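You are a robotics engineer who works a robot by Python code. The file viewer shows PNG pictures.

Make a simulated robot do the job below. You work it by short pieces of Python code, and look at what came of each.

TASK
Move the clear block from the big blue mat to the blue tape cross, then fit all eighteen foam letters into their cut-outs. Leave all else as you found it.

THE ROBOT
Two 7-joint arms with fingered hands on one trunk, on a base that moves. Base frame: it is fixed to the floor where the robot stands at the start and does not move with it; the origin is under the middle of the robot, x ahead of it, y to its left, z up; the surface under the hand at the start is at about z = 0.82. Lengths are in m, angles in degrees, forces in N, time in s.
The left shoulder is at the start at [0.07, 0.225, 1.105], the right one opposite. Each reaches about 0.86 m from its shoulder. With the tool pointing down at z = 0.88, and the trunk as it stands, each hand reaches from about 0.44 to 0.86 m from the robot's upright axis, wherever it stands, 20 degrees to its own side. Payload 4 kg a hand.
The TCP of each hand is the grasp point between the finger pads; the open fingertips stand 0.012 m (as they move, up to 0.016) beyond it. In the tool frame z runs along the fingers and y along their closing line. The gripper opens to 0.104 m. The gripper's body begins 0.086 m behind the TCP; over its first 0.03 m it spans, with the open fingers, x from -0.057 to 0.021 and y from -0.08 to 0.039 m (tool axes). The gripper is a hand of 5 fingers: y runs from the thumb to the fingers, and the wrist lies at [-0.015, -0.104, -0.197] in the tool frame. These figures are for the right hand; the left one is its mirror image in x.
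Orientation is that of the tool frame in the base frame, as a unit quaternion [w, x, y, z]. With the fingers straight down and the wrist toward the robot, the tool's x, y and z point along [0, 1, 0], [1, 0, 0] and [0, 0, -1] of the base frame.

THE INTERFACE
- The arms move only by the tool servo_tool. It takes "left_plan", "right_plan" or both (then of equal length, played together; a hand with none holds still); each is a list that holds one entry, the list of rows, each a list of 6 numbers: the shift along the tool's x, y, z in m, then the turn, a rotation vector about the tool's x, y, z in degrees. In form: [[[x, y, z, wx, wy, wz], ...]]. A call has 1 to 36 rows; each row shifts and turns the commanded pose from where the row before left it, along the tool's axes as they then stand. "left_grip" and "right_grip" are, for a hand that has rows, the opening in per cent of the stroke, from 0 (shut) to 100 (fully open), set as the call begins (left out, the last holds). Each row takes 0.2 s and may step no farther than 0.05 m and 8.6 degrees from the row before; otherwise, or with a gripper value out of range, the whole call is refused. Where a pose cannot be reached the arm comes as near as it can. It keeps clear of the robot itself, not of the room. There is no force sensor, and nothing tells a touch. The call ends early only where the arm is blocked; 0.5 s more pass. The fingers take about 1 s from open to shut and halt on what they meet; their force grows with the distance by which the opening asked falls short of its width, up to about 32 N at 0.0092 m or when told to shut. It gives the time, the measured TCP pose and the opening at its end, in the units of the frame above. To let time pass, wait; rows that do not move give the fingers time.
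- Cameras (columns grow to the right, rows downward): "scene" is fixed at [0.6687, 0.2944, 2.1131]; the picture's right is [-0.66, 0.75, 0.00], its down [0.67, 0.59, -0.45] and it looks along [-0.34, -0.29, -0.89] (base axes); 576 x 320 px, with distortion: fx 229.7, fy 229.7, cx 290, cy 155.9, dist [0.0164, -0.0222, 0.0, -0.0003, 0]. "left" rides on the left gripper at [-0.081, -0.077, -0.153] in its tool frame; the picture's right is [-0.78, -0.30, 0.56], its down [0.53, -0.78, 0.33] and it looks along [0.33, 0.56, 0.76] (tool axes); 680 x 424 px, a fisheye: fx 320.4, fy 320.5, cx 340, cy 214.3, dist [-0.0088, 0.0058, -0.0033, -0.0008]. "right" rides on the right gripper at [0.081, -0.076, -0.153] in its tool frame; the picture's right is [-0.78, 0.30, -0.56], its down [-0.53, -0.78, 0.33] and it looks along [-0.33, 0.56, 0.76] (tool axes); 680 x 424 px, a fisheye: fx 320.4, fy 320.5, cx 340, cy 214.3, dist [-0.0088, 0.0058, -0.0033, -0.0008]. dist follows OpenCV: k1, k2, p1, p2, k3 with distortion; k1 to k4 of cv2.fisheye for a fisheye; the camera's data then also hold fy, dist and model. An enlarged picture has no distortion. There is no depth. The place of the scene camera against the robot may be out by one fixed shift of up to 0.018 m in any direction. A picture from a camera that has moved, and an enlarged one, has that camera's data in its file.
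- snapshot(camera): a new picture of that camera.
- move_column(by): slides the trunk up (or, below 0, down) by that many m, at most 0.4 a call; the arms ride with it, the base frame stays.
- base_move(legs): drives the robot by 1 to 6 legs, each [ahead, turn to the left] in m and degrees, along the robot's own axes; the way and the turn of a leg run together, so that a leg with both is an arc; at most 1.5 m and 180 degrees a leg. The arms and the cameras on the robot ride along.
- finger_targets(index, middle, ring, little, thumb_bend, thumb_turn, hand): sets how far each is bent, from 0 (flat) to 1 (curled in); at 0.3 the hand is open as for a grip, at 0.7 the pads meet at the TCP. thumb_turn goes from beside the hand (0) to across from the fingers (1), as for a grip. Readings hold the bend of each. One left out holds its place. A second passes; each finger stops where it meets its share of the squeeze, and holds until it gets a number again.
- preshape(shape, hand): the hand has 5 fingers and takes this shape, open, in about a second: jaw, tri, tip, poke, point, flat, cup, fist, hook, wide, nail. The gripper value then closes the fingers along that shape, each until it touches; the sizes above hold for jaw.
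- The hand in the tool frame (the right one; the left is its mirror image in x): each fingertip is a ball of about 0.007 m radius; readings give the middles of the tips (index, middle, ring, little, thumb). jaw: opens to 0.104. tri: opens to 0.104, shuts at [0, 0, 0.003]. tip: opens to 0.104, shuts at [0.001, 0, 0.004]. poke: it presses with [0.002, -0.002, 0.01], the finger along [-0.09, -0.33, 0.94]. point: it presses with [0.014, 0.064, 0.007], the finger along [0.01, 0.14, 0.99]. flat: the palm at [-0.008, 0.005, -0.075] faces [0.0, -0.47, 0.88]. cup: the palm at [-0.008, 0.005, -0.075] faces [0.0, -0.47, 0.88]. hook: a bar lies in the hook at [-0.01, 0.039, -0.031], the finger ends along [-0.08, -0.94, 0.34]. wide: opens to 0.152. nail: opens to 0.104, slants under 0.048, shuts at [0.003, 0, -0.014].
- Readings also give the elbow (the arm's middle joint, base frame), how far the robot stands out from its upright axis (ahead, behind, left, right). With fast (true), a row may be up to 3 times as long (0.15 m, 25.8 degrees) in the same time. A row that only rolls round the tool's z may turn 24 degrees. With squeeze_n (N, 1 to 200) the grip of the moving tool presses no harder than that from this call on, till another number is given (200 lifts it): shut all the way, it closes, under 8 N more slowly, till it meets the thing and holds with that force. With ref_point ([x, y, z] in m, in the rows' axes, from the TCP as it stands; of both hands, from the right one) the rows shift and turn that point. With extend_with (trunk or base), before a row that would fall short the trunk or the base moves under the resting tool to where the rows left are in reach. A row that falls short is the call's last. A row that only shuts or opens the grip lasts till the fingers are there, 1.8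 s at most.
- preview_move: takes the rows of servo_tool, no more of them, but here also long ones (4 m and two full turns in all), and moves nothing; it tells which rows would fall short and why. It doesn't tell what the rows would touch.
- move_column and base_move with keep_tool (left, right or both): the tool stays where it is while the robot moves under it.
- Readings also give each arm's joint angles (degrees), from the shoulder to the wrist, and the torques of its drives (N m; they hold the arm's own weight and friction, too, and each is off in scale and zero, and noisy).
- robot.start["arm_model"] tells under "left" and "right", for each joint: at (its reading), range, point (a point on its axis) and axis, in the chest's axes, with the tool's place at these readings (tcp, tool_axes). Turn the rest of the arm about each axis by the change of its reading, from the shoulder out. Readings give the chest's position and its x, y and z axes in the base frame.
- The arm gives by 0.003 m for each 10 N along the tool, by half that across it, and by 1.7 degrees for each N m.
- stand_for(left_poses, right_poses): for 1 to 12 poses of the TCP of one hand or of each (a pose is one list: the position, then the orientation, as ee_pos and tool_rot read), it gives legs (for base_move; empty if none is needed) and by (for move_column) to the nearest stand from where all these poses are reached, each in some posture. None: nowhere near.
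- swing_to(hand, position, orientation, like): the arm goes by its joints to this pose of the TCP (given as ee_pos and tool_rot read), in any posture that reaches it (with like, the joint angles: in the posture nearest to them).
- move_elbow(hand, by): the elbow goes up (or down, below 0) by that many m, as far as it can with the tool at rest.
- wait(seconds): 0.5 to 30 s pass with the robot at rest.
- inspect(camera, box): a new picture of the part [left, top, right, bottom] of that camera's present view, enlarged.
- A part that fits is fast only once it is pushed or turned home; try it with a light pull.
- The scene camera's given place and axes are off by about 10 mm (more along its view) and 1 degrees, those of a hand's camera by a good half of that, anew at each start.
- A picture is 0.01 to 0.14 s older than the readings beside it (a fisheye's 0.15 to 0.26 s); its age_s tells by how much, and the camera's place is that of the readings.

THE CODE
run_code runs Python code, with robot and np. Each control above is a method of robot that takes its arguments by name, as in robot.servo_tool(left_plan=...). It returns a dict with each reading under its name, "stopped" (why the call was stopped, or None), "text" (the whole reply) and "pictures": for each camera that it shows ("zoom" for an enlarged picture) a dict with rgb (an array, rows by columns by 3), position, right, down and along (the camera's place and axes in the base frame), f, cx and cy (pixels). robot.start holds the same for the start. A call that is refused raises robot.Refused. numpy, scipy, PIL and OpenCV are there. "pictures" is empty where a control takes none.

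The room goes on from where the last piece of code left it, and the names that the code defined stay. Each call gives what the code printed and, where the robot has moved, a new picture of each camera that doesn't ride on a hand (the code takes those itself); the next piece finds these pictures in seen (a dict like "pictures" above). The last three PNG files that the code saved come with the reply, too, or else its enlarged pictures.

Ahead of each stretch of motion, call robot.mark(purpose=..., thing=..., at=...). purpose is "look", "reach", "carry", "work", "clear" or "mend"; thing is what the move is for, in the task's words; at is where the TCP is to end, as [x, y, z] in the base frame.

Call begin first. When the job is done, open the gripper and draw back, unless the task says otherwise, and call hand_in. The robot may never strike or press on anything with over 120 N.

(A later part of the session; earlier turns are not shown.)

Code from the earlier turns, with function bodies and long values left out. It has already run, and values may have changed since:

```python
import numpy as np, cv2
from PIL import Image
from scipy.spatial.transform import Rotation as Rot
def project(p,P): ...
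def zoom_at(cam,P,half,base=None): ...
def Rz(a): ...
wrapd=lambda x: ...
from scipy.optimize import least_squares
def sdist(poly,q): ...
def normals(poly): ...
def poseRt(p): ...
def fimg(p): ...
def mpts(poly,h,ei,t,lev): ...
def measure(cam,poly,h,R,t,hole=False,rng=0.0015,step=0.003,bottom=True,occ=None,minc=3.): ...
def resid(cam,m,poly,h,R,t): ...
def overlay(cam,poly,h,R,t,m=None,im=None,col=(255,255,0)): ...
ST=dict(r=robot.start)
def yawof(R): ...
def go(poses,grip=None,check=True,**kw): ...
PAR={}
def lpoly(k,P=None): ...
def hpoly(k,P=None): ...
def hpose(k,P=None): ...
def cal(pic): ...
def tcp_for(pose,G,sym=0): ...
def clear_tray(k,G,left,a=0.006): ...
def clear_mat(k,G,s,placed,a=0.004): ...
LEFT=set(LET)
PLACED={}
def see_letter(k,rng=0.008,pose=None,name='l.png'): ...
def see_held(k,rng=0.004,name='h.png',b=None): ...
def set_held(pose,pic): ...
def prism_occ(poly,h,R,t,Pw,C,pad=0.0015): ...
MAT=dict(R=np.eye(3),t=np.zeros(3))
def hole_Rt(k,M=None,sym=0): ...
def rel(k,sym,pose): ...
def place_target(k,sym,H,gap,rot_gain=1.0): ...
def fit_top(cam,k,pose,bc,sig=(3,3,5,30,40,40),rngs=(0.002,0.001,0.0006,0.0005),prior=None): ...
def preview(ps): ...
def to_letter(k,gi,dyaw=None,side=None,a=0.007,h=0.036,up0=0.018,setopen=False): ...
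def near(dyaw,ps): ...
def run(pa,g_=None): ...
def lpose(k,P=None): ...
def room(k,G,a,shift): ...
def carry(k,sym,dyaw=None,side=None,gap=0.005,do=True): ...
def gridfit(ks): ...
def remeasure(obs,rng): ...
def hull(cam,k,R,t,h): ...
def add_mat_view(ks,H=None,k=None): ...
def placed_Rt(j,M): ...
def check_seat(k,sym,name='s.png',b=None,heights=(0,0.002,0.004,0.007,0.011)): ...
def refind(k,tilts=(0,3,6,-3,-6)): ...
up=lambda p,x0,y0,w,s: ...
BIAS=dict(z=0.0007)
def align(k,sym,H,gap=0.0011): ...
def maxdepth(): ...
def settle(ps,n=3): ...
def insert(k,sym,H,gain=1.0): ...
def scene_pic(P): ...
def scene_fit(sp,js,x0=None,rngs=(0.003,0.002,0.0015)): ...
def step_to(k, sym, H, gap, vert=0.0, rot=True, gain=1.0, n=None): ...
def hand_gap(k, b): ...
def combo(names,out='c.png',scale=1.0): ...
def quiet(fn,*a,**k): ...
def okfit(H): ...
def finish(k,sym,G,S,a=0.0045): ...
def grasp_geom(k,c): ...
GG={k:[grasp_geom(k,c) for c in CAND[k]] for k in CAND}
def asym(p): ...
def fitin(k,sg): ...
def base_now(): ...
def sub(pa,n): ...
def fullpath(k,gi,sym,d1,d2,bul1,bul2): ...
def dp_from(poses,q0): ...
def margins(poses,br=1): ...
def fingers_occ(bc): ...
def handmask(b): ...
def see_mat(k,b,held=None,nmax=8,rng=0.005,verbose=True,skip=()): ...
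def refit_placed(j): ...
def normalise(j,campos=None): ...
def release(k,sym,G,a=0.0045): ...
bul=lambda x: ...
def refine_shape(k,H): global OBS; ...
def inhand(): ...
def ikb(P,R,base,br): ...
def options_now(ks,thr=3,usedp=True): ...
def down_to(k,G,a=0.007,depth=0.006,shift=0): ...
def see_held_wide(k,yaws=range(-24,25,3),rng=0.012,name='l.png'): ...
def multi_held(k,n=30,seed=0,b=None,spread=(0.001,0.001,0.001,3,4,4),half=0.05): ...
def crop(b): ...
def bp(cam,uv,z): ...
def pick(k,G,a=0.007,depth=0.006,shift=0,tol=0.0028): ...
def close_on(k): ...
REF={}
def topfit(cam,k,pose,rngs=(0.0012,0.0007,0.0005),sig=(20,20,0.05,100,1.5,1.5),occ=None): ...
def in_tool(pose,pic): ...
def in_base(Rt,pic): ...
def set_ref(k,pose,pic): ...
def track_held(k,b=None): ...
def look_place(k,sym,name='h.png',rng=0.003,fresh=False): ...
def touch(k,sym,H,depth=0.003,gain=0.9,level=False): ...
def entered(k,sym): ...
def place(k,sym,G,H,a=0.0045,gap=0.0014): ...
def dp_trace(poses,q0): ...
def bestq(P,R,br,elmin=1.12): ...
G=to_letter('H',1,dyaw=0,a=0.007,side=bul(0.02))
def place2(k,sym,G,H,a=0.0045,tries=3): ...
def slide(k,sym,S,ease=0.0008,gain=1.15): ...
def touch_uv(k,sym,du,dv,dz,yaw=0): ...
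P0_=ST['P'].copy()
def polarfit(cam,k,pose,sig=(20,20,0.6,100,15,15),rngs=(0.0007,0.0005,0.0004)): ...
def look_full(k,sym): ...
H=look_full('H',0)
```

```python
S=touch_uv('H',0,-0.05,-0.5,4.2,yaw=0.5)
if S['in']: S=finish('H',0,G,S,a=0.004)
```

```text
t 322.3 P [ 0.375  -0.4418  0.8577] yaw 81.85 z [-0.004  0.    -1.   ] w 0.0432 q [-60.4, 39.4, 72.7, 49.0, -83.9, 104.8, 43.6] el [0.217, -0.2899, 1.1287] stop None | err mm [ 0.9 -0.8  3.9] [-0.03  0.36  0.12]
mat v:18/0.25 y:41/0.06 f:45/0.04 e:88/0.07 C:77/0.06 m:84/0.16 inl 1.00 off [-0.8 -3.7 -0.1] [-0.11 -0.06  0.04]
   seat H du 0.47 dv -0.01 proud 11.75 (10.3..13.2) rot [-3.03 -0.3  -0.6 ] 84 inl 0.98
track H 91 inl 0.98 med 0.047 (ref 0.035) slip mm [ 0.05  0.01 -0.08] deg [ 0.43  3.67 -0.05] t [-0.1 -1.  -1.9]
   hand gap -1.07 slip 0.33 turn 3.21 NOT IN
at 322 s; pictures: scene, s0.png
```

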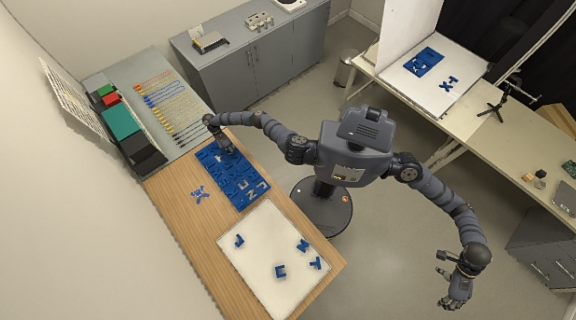

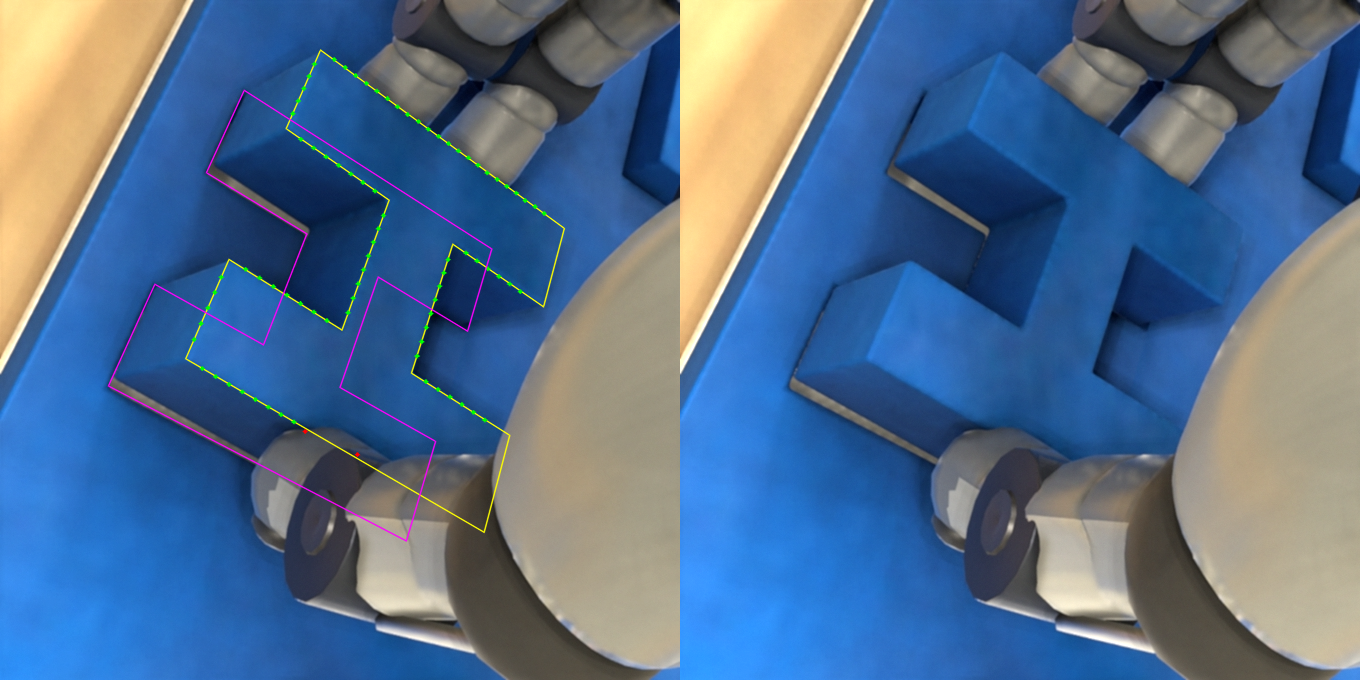

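```python
def drag(k,sym,S,lift=0.0024,over=0.0012,down=0.0004,w=(1,1)):
    Rh_,_=hole_Rt(k,sym=sym); cb=S['c']+Rot.from_rotvec(np.radians(S['rv'])).apply([0,0,-PAR['th'][0]/1000]); e=-(Rh_@np.array([cb[0]*w[0],cb[1]*w[1],0])); e[2]=0; n=e/np.linalg.norm(e)
    P0_=ST['P'].copy(); U=np.array([0,0,1.]); print('   drag',np.round(cb[:2]*1000,2),np.round(e*1000,2))
    robot.mark(purpose='mend',thing='foam letter '+k,at=list(P0_+e-U*down))
    pts=[0.45*lift*U+0.35*(e+n*over),0.8*lift*U+0.7*(e+n*over),lift*U+0.95*(e+n*over),lift*U+e+n*over,0.5*lift*U+e+0.6*n*over,e+0.2*n*over,e-U*down]
    go(settle([(P0_+p,ST['R']) for p in pts],3))
    return entered(k,sym)
S=drag('H',0,S,w=(0.5,1))
if S['in']: S=finish('H',0,G,S,a=0.004)
```

```text
drag [ 0.58 -1.13] [1.16 0.13 0.  ]
t 324.4 P [ 0.3758 -0.4416  0.8539] yaw 81.85 z [-0.004  0.    -1.   ] w 0.0432 q [-60.1, 39.4, 72.4, 48.9, -84.0, 104.5, 43.6] el [0.2204, -0.2921, 1.1281] stop None | err mm [ 0.5 -0.8  0.5] [-0.03  0.36  0.12]
mat v:20/0.30 y:41/0.04 f:45/0.04 e:88/0.05 C:80/0.07 m:83/0.16 inl 0.95 off [-2.3 -3.1  0.2] [-0.   -0.08  0.03]
   seat H du 0.15 dv 0.49 proud 8.74 (8.1..9.4) rot [-1.1  -0.36 -0.87] 83 inl 0.96
track H 91 inl 0.97 med 0.046 (ref 0.035) slip mm [ 0.55 -0.14 -0.08] deg [0.7  1.9  0.17] t [ 0.4 -1.2 -1.9]
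   hand gap -3.80 slip 0.52 turn 1.80 in
t 325.1 P [ 0.3758 -0.441   0.851 ] yaw 81.85 z [-0.004  0.    -1.   ] w 0.0432 q [-59.8, 39.6, 72.0, 48.1, -84.1, 104.2, 43.0] el [0.2208, -0.2895, 1.1284] stop None | err mm [ 0.5 -0.2  1.5] [-0.03  0.36  0.12]
t 326.9 P [ 0.3757 -0.4409  0.8511] yaw 81.85 z [-0.004  0.    -1.   ] w 0.0569 q [-59.8, 39.6, 72.0, 48.1, -84.1, 104.2, 43.0] el [0.2208, -0.2895, 1.1284] stop None | err mm [ 0.4 -0.1  1.6] [-0.03  0.36  0.12]
tips [[0.0091, 0.0352, 0.0036], [-0.0085, 0.0357, 0.0039], [0.001, -0.0373, 0.0032]]
mat v:18/0.32 y:41/0.06 f:40/0.05 e:88/0.06 C:85/0.06 m:84/0.17 inl 0.97 off [-1.3 -4.2 -0.7] [-0.19 -0.06 -0.01]
   seat H du 0.47 dv 0.41 proud 0.18 (0.1..0.3) rot [ 0.07 -0.18  0.04] 97 inl 0.98
   SEATED
at 327 s; pictures: scene, s0.png, s.png
```

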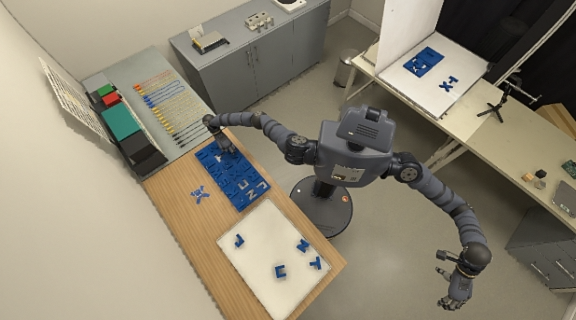

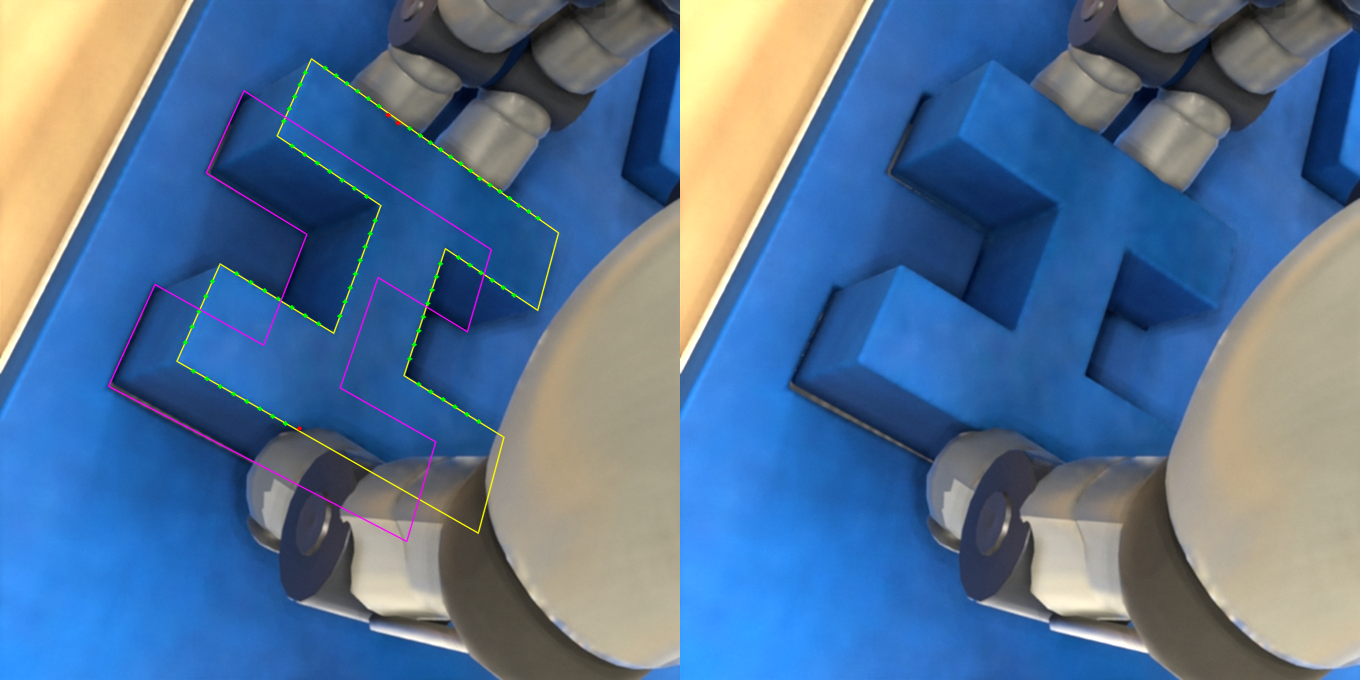

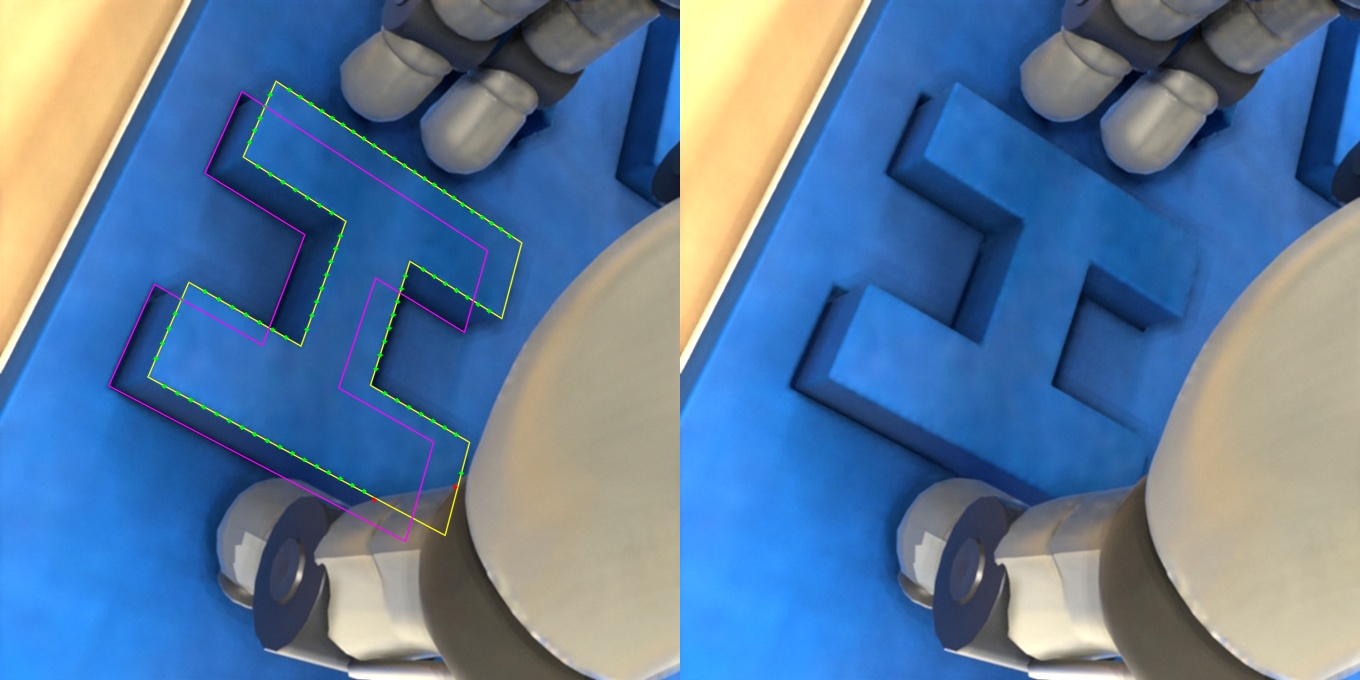

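```python
def options_now(ks,thr=3):
    out=[]; y0=yawof(ST['R']); q0=ST['r']['right_joint angles']; base=base_now()
    for k in ks:
        for gi,G in enumerate(GG[k]):
            xy,ps=tcp_for(lpose(k),G)
            if min([c for c,j in clear_tray(k,G,LEFT,0.005) if j!='rim']+[1])<-0.001: continue
            for s in ([0,180] if k in 'SZNHX' else [0]):
                xy2,ps2=tcp_for(hpose(k),G,s)
                e1=wrapd(np.degrees(ps-y0)); e2=wrapd(np.degrees(ps2-ps))
                for d1 in [e1]+([e1-360*np.sign(e1)] if abs(e1)>150 else []):
                    for d2 in [e2]+([e2-360*np.sign(e2)] if abs(e2)>150 else []):
                        res=[]
                        for b1 in (0,0.06,0.12):
                            a,a2,b,b2_=fullpath(k,gi,s,d1,d2,b1,b1)
                            if 'every row' in preview(sub(a,16)+a2+sub(b,18)+b2_): res.append((b1,round(dp_from(a+a2+b+b2_,q0))))
                        if res: print(k,gi,'g',G['cand'][0],'sym',s,'d1',round(d1),'d2',round(d2),res,'mat room %.1f'%(clear_mat(k,G,s,PLACED)[0][0]*1000))
options_now('CNTJ')
```

```text
C 0 g 90 sym 0 d1 152 d2 119 [(0.06, -1), (0.12, 1)] mat room 2.1
C 1 g 270 sym 0 d1 -28 d2 119 [(0, 5), (0.06, 5), (0.12, 5)] mat room 2.5
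N 0 g 0 sym 0 d1 107 d2 74 [(0, 4), (0.06, 5), (0.12, 3)] mat room 35.3
N 0 g 0 sym 180 d1 107 d2 -106 [(0, 4), (0.06, 5), (0.12, 6)] mat room 35.8
T 0 g 90 sym 0 d1 57 d2 -147 [(0, 6), (0.06, 6), (0.12, 6)] mat room 1.6
T 3 g 180 sym 0 d1 147 d2 -147 [(0, 4), (0.06, 5), (0.12, 6)] mat room 24.7
at 327 s; pictures: scene
```

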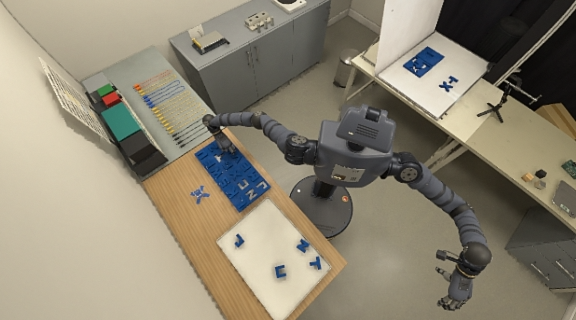

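```python
G=to_letter('C',1,dyaw=-28,a=0.007,side=bul(0.06))
pose,pic,s,inl=see_letter('C')
print(ST['r']['text'][-330:-200])
```

```text
room on tray [('N', np.float64(102.7)), ('N', np.float64(105.8)), ('rim', np.float64(106.6))]
23 rows
t 331.6 P [0.6736 0.2577 0.8817] yaw 53.89 z [-0.006  0.002 -1.   ] w 0.0569 q [13.9, 18.6, -7.2, 106.5, -151.7, 80.6, 171.5] el [0.4175, -0.0289, 0.9549] stop None | err mm [-2.9  2.4  0.3] [0.11 0.33 0.34]
letter C score 0.27 102 inl 1.00 vs model [ 0.7  0.9 -0.  -0.1 -0.2 -1.2]
4175, -0.0289, 0.9549]
right joints allow a turn about the tool's z of: [0.0, -360.0]
trunk travel left (down, up): [-0.75, 0.19]
at 332 s; pictures: scene, l.png
```

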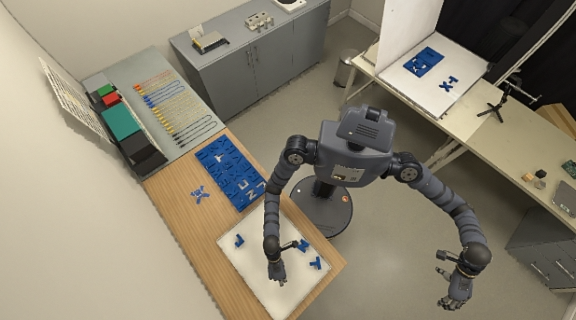

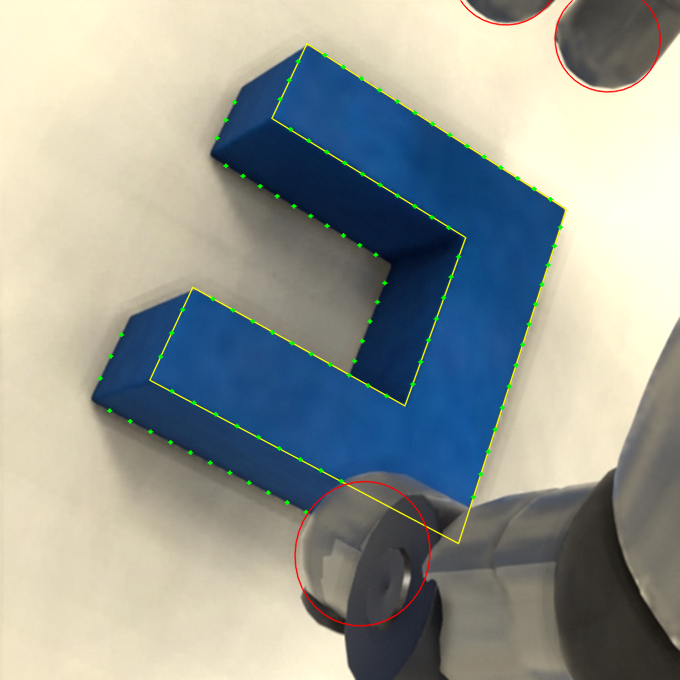

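```python
H=pick('C',G,a=0.007,depth=0.006)
if H and H['ok']:
    for b1 in (0.0,0.06):
        pa=carry('C',0,dyaw=119,gap=0.007,side=bul(b1),do=False); print(dp_from(pa,ST['r']['right_joint angles']))
```

```text
letter C score 0.27 102 inl 1.00 vs model [ 0.7  0.9  0.  -0.2 -0.2 -1.2]
move [  3.7  -0.4 -35.8] dyaw -0.30
t 333.3 P [0.6797 0.2556 0.8457] yaw 53.38 z [-0.004 -0.001 -1.   ] w 0.0626 q [12.0, 17.9, -7.3, 101.9, -152.5, 74.7, 169.2] el [0.404, -0.0329, 0.9507] stop None | err mm [-0.5  0.7  0.1] [-0.04  0.25  0.13]
letter C score 0.29 109 inl 1.00 vs model [-0.1  1.6 -0.2  1.7 -0.7 -0.1]
move [-1.6  1.9 -0.5] dyaw 0.18
t 335.5 P [0.6798 0.2557 0.8459] yaw 53.38 z [-0.004 -0.001 -1.   ] w 0.0457 q [12.0, 17.9, -7.3, 101.9, -152.5, 74.7, 169.2] el [0.404, -0.0329, 0.9507] stop None | err mm [-0.4  0.8  0.3] [-0.04  0.25  0.13]
tips [[0.0082, 0.0298, 0.0039], [-0.0089, 0.0302, 0.0036], [0.0003, -0.0309, 0.0026]]
held C score 0.27 93 inl 0.97 shift mm [-0.77 -1.2   0.29] deg [-0.43 -0.59 -1.1 ] t [ 2.4 -0.9 -2.1]
n 987 med 0.037 inl 0.968 step 0.23
n 986 med 0.036 inl 0.968 step 0.01
   outline change 0.02 [47.4  50.63]
held C score 0.27 93 inl 0.97 shift mm [ 0.03  0.07 -0.13] deg [-0.01 -0.63 -1.1 ] t [ 2.4 -0.8 -1.9]
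   rise of the corners on closing -0.39..0.71 ok True
20 rows every row is in reach
6.864571240764617
21 rows every row is in reach
6.79312083329453
at 336 s; pictures: scene, l2.png, l.png
```

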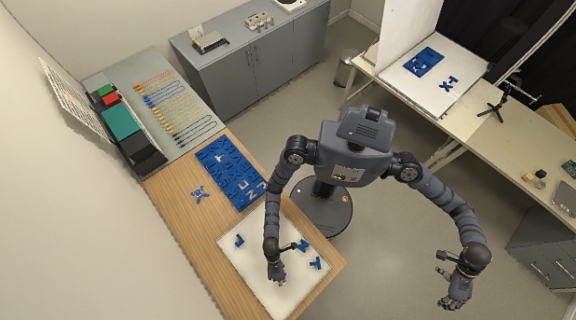

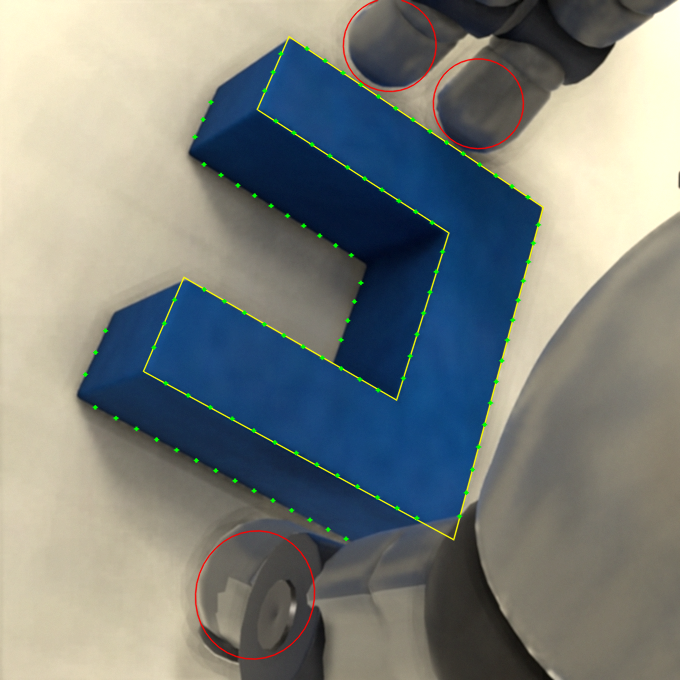

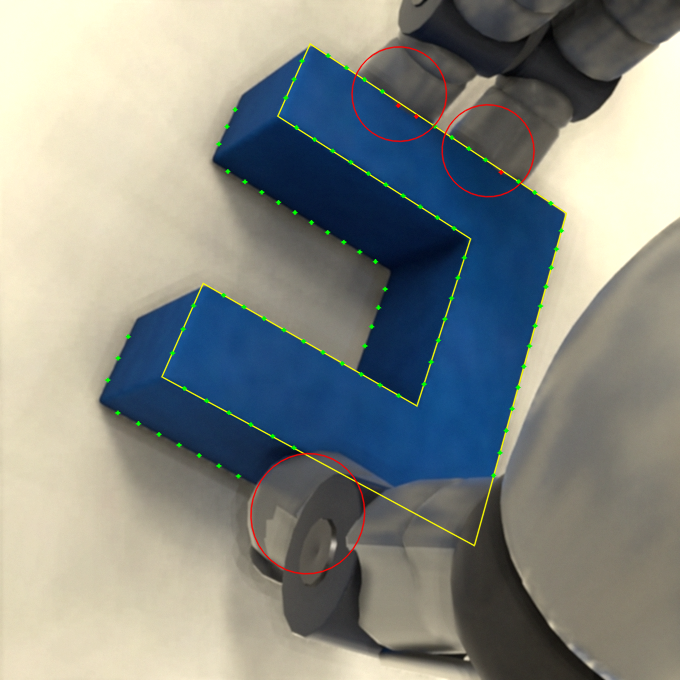

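```python
H=carry('C',0,dyaw=119,gap=0.007)
```

```text
20 rows every row is in reach
t 339.6 P [ 0.4803 -0.2124  0.866 ] yaw 172.46 z [-0.002 -0.034 -0.999] w 0.0449 q [-57.7, 55.2, 41.3, 105.4, -96.5, 108.3, 31.2] el [0.3043, -0.3008, 1.1498] stop None | err mm [-2.1 -0.5  1.6] [-0.29  0.15  0.01]
[[0.0091, 0.0295, 0.0037], [-0.0102, 0.0287, 0.0039], [0.0003, -0.0309, 0.0026]]
held C score 0.25 91 inl 0.99 shift mm [ 0.11 -0.6  -0.24] deg [-1.78 -0.11 -0.17] t [ 3.  -1.  -1.7]
mat C:24/0.10 m:28/0.38 k:67/0.06 x:80/0.12 s:80/0.08 e:81/0.15 g:88/0.08 v:51/0.10 inl 0.92 off [ 0.8 -0.8 -0.9] [-0.29 -0.15  0.12]
   bottom vs cut-out: du 1.27 dv -1.62 gap 7.29 (7.2..7.4) rot [-0.01  0.18 -1.95] free -1.98
at 340 s; pictures: scene, h.png, r.png
```

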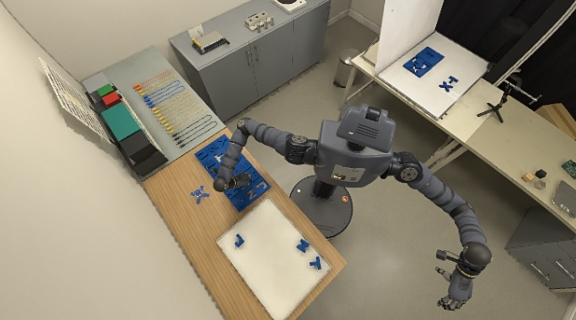

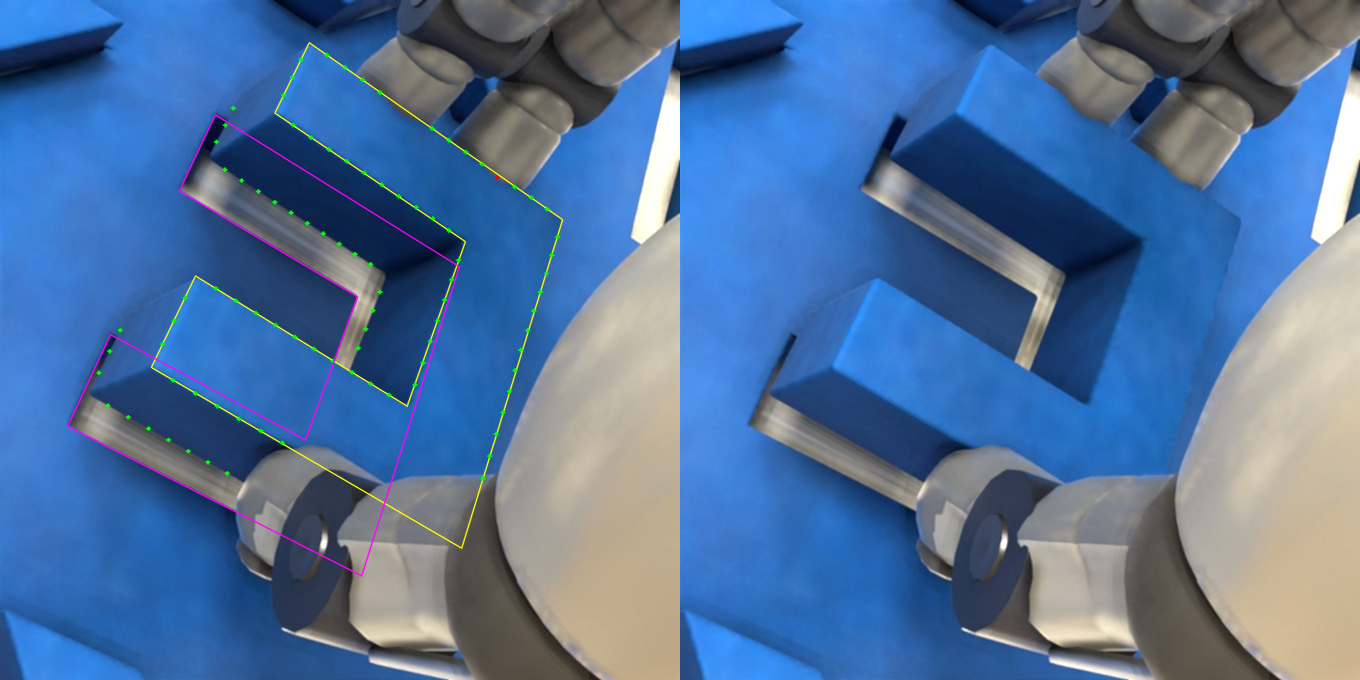

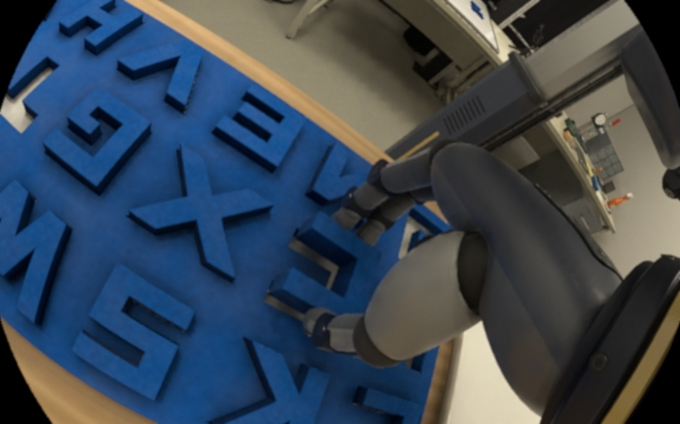

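```python
def own_hole(k,H):
    cam=H['cam']; poly=hpoly(k); dep=PAR['dep'][0]/1000; nn,_=normals(poly); R,t=hole_Rt(k); x=np.zeros(2); HM=handmask(H['base']); bc=cal(H['base']); th=PAR['th'][0]/1000
    occ=lambda Pw,C:(np.min([sdist(p,project(bc,Pw)) for p in HM],0)<0)|prism_occ(lpoly(k),th,*poseRt(H['raw']),Pw,C,pad=0.0006)
    for rng in (0.0006,0.0004):
        tt=t+R@np.r_[x/1000,0]; m=measure(cam,poly,dep,R,tt,hole=True,rng=rng,step=0.0012,bottom=False,occ=occ)
        if m is None: return
        Pw=mpts(poly,dep,m['ei'],m['t'],m['lev'])@R.T+tt; out=project(cam,Pw+np.c_[nn[m['ei']],np.zeros(len(Pw))]@R.T*0.001)-project(cam,Pw); sg=(out*m['n']).sum(1)>0
        co=np.where(sg[:,None],m['cb'],m['ca']); ci=np.where(sg[:,None],m['ca'],m['cb']); keep=ci[:,0]-co[:,0]>12; m={a:v[keep] for a,v in m.items()}
        if keep.sum()<6: return
        x=least_squares(lambda x:np.r_[resid(cam,m,poly,dep,R,t+R@np.r_[x/1000,0]),1.2*x],x,loss='cauchy',f_scale=0.2).x
    print('   own rim',int(keep.sum()),x.round(2)); MAT['t']=MAT['t']+R@np.r_[0.7*x/1000,0]
def look_place(k,sym,name='h.png',rng=0.003,fresh=False):
    if fresh or REF.get('k')!=k: H=see_held(k,rng=rng,name=None); set_ref(k,H['pose'],H['pic'])
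    else:
        H=track_held(k); p2,m,rr=polarfit(H['cam'],k,H['pose'],sig=(20,20,0.3,100,10,10))
        print('   full',len(rr),'lower',int((m['lev']>0).sum()),'inl %.2f'%(np.abs(rr)<0.25).mean(),'vs track',np.round((p2-H['pose'])[:3]*1000,2),np.degrees(p2-H['pose'])[3:].round(2))
        if (m['lev']>0).sum()>12 and np.abs(p2-H['pose'])[4:].max()<0.02: H['pose']=p2; H['im']=overlay(H['cam'],lpoly(k),PAR['th'][0]/1000,*poseRt(p2),m)
    items,inl,n=see_mat(k,H['base'],H['pose']); H['raw']=H['pose'].copy(); own_hole(k,H)
    d=H['pose'][:3]-H['cam']['position']; H['pose'][:3]+=d/abs(d[2])*BIAS['z']; set_held(H['pose'],H['pic'])
    H['rel']=rel(k,sym,H['pose']); H['minl']=inl; H['mn']=n
    im=overlay(H['cam'],hpoly(k),0,*hole_Rt(k),im=H['im'],col=(255,0,255))
    if name: Image.fromarray(np.hstack([im,np.clip(H['pic']['rgb']*1.5,0,255).astype(np.uint8)])).save(name)
    return H
H=look_place('C',0)
step_to('C',0,H,0.0016,vert=0.003,rot=False); H=look_place('C',0)
```

```text
track C 96 inl 0.99 med 0.023 (ref 0.028) slip mm [-0.04 -0.01 -0.  ] deg [-0.01  0.01  0.01] t [ 2.9 -1.  -1.7]
   full 174 lower 44 inl 0.98 vs track [ 0.04 -0.05  0.09] [-0.02  0.04  0.  ]
mat C:24/0.10 m:23/0.35 k:67/0.06 x:77/0.08 s:80/0.08 e:83/0.11 g:88/0.08 v:51/0.08 inl 0.94 off [ 0.8 -0.8 -0.9] [-0.3  -0.17  0.12]
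   own rim 51 [-0.08 -0.08]
   bottom vs cut-out: du 1.33 dv -1.51 gap 7.39 (7.3..7.5) rot [-0.05  0.22 -1.98] free -1.92
   move [ 1.59  1.07 -5.44] [0.   0.   1.98]
t 340.9 P [ 0.4845 -0.211   0.8593] yaw 174.33 z [-0.002 -0.031 -1.   ] w 0.0449 q [-57.1, 56.2, 39.5, 105.1, -97.2, 107.5, 30.1] el [0.3093, -0.3024, 1.1482] stop None | err mm [ 0.5 -0.2  0.3] [-0.13  0.17 -0.11]
track C 97 inl 0.98 med 0.025 (ref 0.028) slip mm [-0.47 -0.23 -0.02] deg [-0.07  0.38 -1.6 ] t [ 2.5 -1.2 -1.7]
   full 167 lower 37 inl 0.97 vs track [ 0.01 -0.02  0.02] [-0.03  0.07 -0.02]
mat C:19/0.14 m:29/0.39 k:69/0.07 x:80/0.12 s:80/0.07 e:78/0.12 g:88/0.09 v:47/0.10 inl 0.90 off [ 0.8 -1.8 -0.8] [-0.21  0.02  0.13]
   own rim 37 [-0.1  -0.17]
   bottom vs cut-out: du -1.55 dv 0.70 gap 2.18 (2.1..2.3) rot [-0.04 -0.18  1.6 ] free -1.44
at 341 s; pictures: scene, h.png
```

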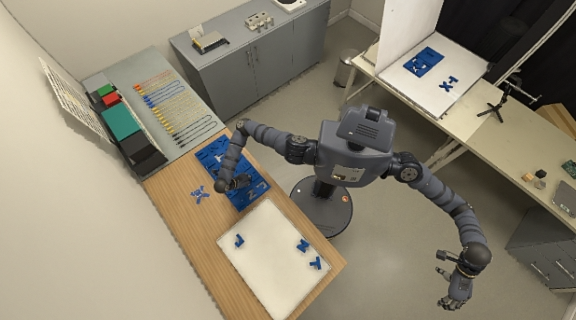

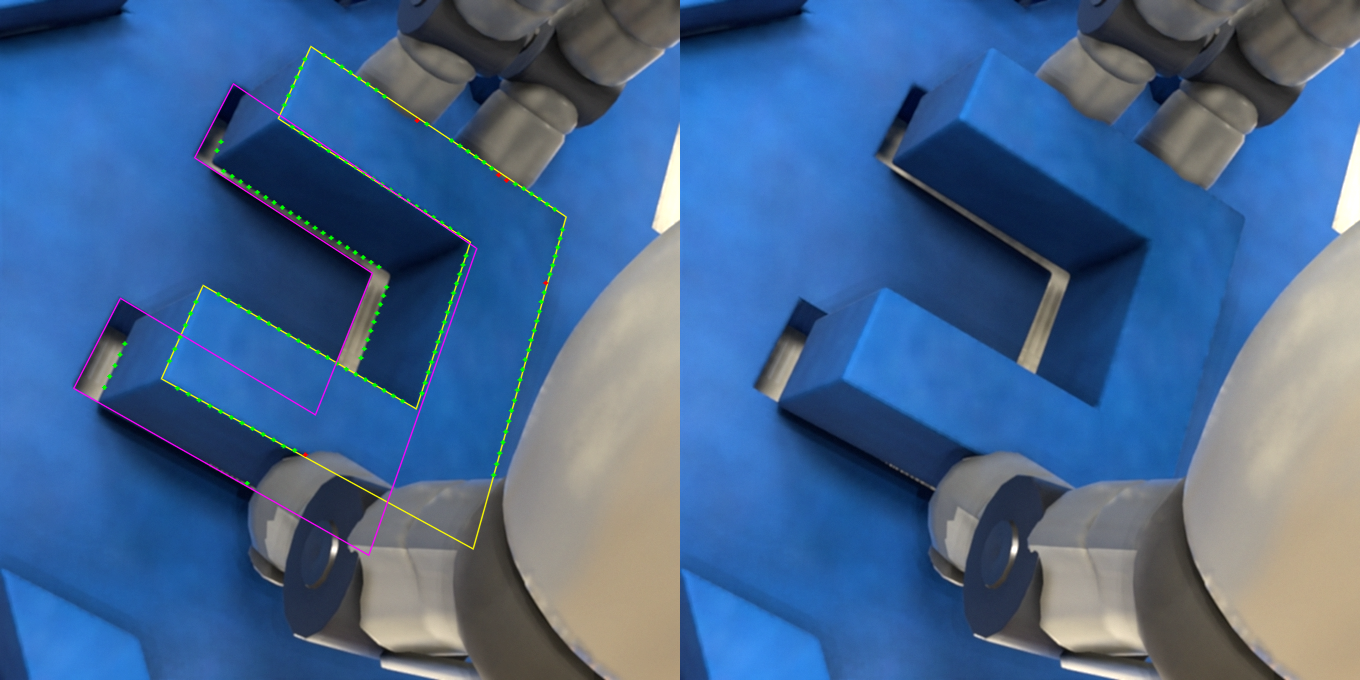

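```python
def move_uv(k,sym,du,dv,dz,yaw=0):
    Rh_,_=hole_Rt(k,sym=sym); d=Rh_@np.array([du,dv,0])*0.001; d[2]=-dz*0.001; P0_=ST['P'].copy(); R0_=ST['R']
    go(settle([(P0_+d*[0.6,0.6,0.3],Rz(np.radians(yaw*0.6))@R0_),(P0_+d,Rz(np.radians(yaw))@R0_)]))
    return look_place(k,sym)
H=move_uv('C',0,1.3,-0.55,1.1,yaw=-0.8)
if H['rel']['free']>0.0:
    S=touch_uv('C',0,-0.6*H['rel']['c'][0]*1000,-0.6*H['rel']['c'][1]*1000,H['rel']['c'][2]*1000+2.6)
    if S['in']: S=finish('C',0,G,S,a=0.003)
```

```text
t 342.0 P [ 0.4823 -0.2114  0.8593] yaw 173.84 z [-0.002 -0.031 -1.   ] w 0.0449 q [-57.1, 56.0, 39.5, 104.9, -97.2, 107.4, 30.2] el [0.3067, -0.3015, 1.1475] stop None | err mm [-1.   0.6  1.4] [-0.13  0.16  0.21]
track C 97 inl 0.98 med 0.031 (ref 0.028) slip mm [-0.49 -0.26 -0.03] deg [-0.08  0.37 -1.71] t [ 2.5 -1.2 -1.7]
   full 179 lower 48 inl 0.97 vs track [ 0.08 -0.12  0.17] [-0.1   0.23 -0.12]
mat C:22/0.16 m:32/0.38 k:69/0.07 x:80/0.09 s:80/0.07 e:80/0.15 g:88/0.09 v:47/0.09 inl 0.91 off [ 0.9 -1.  -0.9] [-0.29 -0.03  0.15]
   own rim 47 [-0.15 -0.13]
   bottom vs cut-out: du -0.42 dv -0.15 gap 1.29 (1.3..1.3) rot [0.03 0.02 1.14] free -0.10
at 342 s; pictures: scene, h.png
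```

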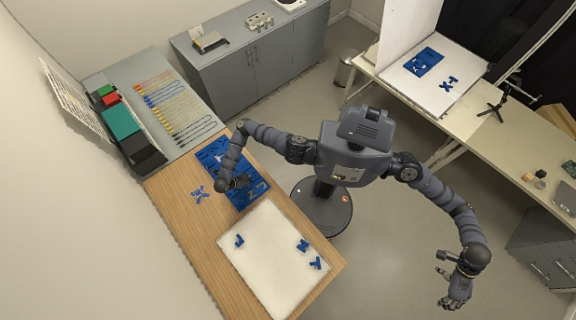

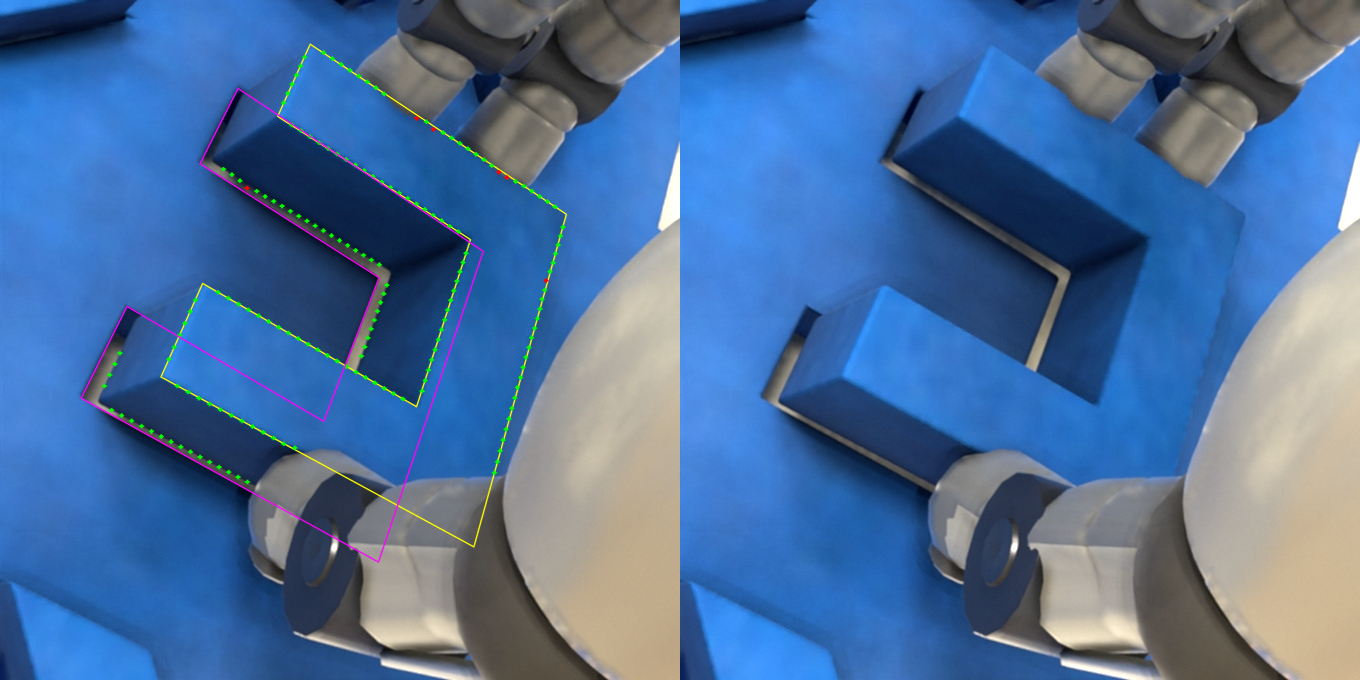

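```python
S=touch_uv('C',0,0.3,0.1,4.0,yaw=-0.6)
if S['in']: S=finish('C',0,G,S,a=0.003)
```

```text
t 343.5 P [ 0.4836 -0.2123  0.8549] yaw 173.11 z [-0.003 -0.032 -0.999] w 0.0449 q [-56.5, 56.1, 38.6, 104.1, -97.1, 106.8, 30.4] el [0.3106, -0.3022, 1.1485] stop None | err mm [0.2 0.  1. ] [-0.2   0.24  0.07]
mat m:33/0.37 k:67/0.07 x:80/0.10 s:80/0.08 e:74/0.14 g:88/0.09 v:47/0.08 inl 0.91 off [ 2.1 -1.7 -0.7] [-0.22 -0.1   0.1 ]
   seat C du -0.31 dv 0.77 proud 8.81 (8.5..9.1) rot [ 0.14 -0.58  0.27] 79 inl 0.96
track C 96 inl 0.97 med 0.030 (ref 0.028) slip mm [-0.46 -0.21 -0.03] deg [-0.09  0.39 -1.54] t [ 2.5 -1.2 -1.7]
   hand gap -3.15 slip 0.06 turn 0.17 in
t 344.2 P [ 0.4829 -0.2112  0.8502] yaw 173.03 z [-0.002 -0.031 -1.   ] w 0.0449 q [-56.1, 56.2, 37.6, 103.5, -97.4, 106.1, 30.2] el [0.3123, -0.2979, 1.145] stop None | err mm [-0.5  1.1  0.5] [-0.13  0.15 -0.  ]
t 346.1 P [ 0.4828 -0.2111  0.8503] yaw 173.03 z [-0.002 -0.031 -1.   ] w 0.0548 q [-56.1, 56.2, 37.6, 103.5, -97.4, 106.1, 30.2] el [0.3123, -0.2979, 1.145] stop None | err mm [-0.6  1.2  0.6] [-0.13  0.15 -0.  ]
tips [[0.0096, 0.0336, 0.0044], [-0.0091, 0.035, 0.0037], [-0.0001, -0.0345, 0.0033]]
mat m:34/0.31 k:66/0.07 x:79/0.11 s:80/0.08 e:83/0.19 g:88/0.10 v:51/0.08 inl 0.94 off [ 1.3 -1.7 -0.4] [-0.31  0.02  0.05]
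   seat C du 0.45 dv 0.18 proud 0.48 (0.3..0.6) rot [-0.08  0.31  0.39] 110 inl 1.00
   SEATED
at 346 s; pictures: scene, s0.png, s.png
```

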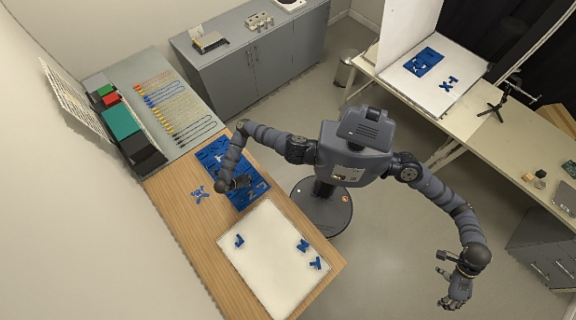

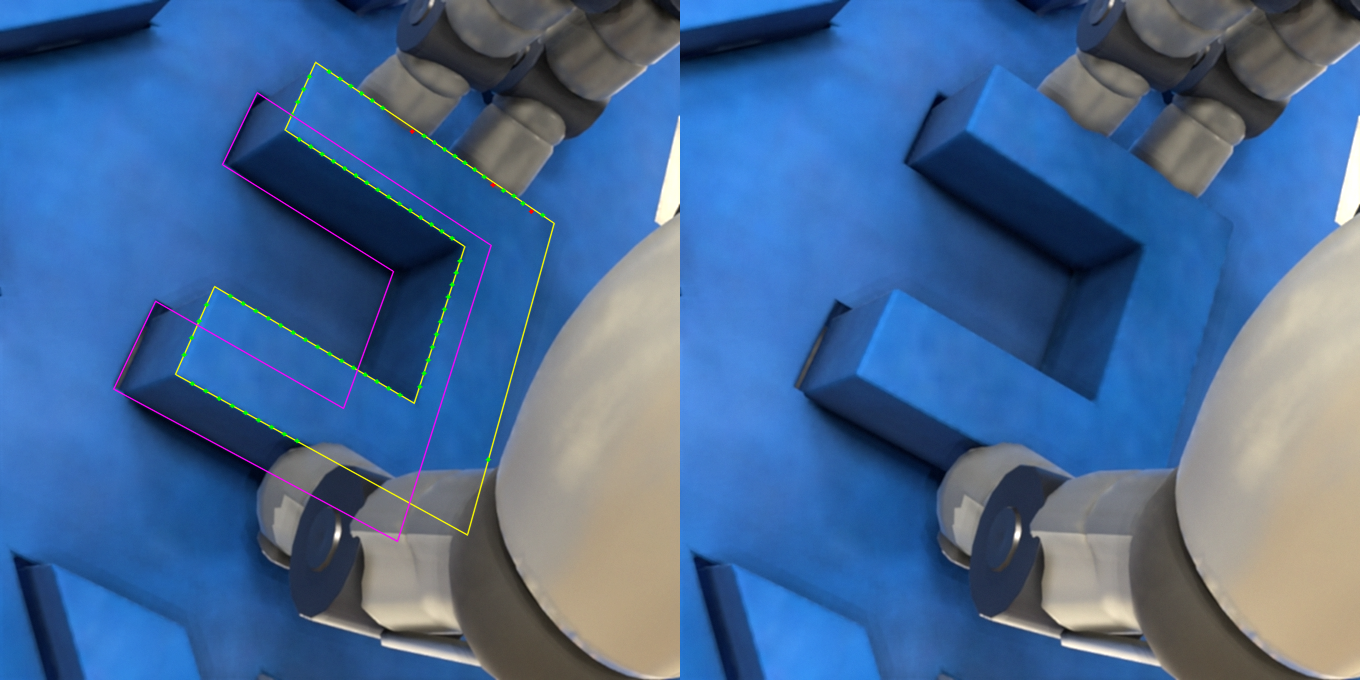

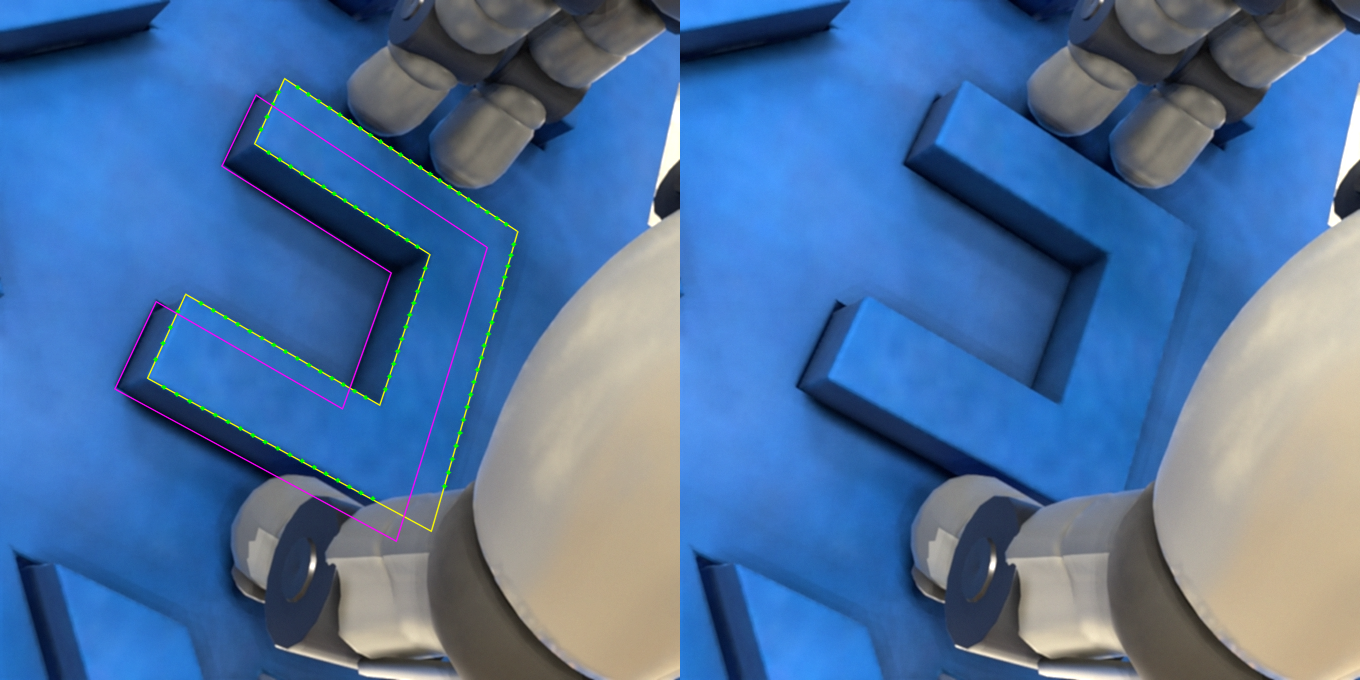

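```python
options_now('NTJ')
G=to_letter('N',0,dyaw=16,a=0.005,side=bul(0.04))
pose,pic,s,inl=see_letter('N')
b=robot.snapshot(camera='right')['pictures']['right']
pz=zoom_at('right',pose[:3]+[-0.02,0,-0.012],0.065,b); fimg(pz); cam=cal(pz)
Image.fromarray(overlay(cam,lpoly('N'),0.0212,*poseRt(pose),None)).save('z.png')
```

```text
N 0 g 0 sym 0 d1 16 d2 74 [(0, 1), (0.06, 6), (0.12, 3)] mat room 8.1
N 0 g 0 sym 180 d1 16 d2 -106 [(0, 6), (0.06, 7), (0.12, 7)] mat room 6.7
N 1 g 180 sym 0 d1 196 d2 74 [(0.12, -99)] mat room 6.5
N 1 g 180 sym 180 d1 196 d2 -106 [(0.06, 4), (0.12, 5)] mat room 8.1
T 0 g 90 sym 0 d1 -34 d2 -147 [(0, 6), (0.06, 7), (0.12, 7)] mat room 1.6
T 1 g 270 sym 0 d1 146 d2 -147 [(0, 3), (0.06, 2), (0.12, 6)] mat room 1.9
T 3 g 180 sym 0 d1 56 d2 -147 [(0, 7), (0.06, 7), (0.12, 7)] mat room 24.7
J 0 g 180 sym 0 d1 183 d2 87 [(0, -99), (0.06, -99), (0.12, -99)] mat room 4.2
room on tray [('rim', np.float64(-10.9)), ('rim', np.float64(-6.1)), ('T', np.float64(59.8))]
17 rows
t 350.0 P [0.5128 0.2643 0.8809] yaw -171.24 z [-0.005 -0.003 -1.   ] w 0.0548 q [50.3, 32.2, -64.9, 92.3, -86.3, 101.4, 78.8] el [0.5609, -0.0081, 1.0775] stop None | err mm [-0.5  0.7 -0.5] [-0.19  0.31  0.17]
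letter N score 0.28 86 inl 0.99 vs model [ 2.4  2.8 -0.2 -2.2  0.7 -0.1]
at 350 s; pictures: scene, l.png, z.png
```

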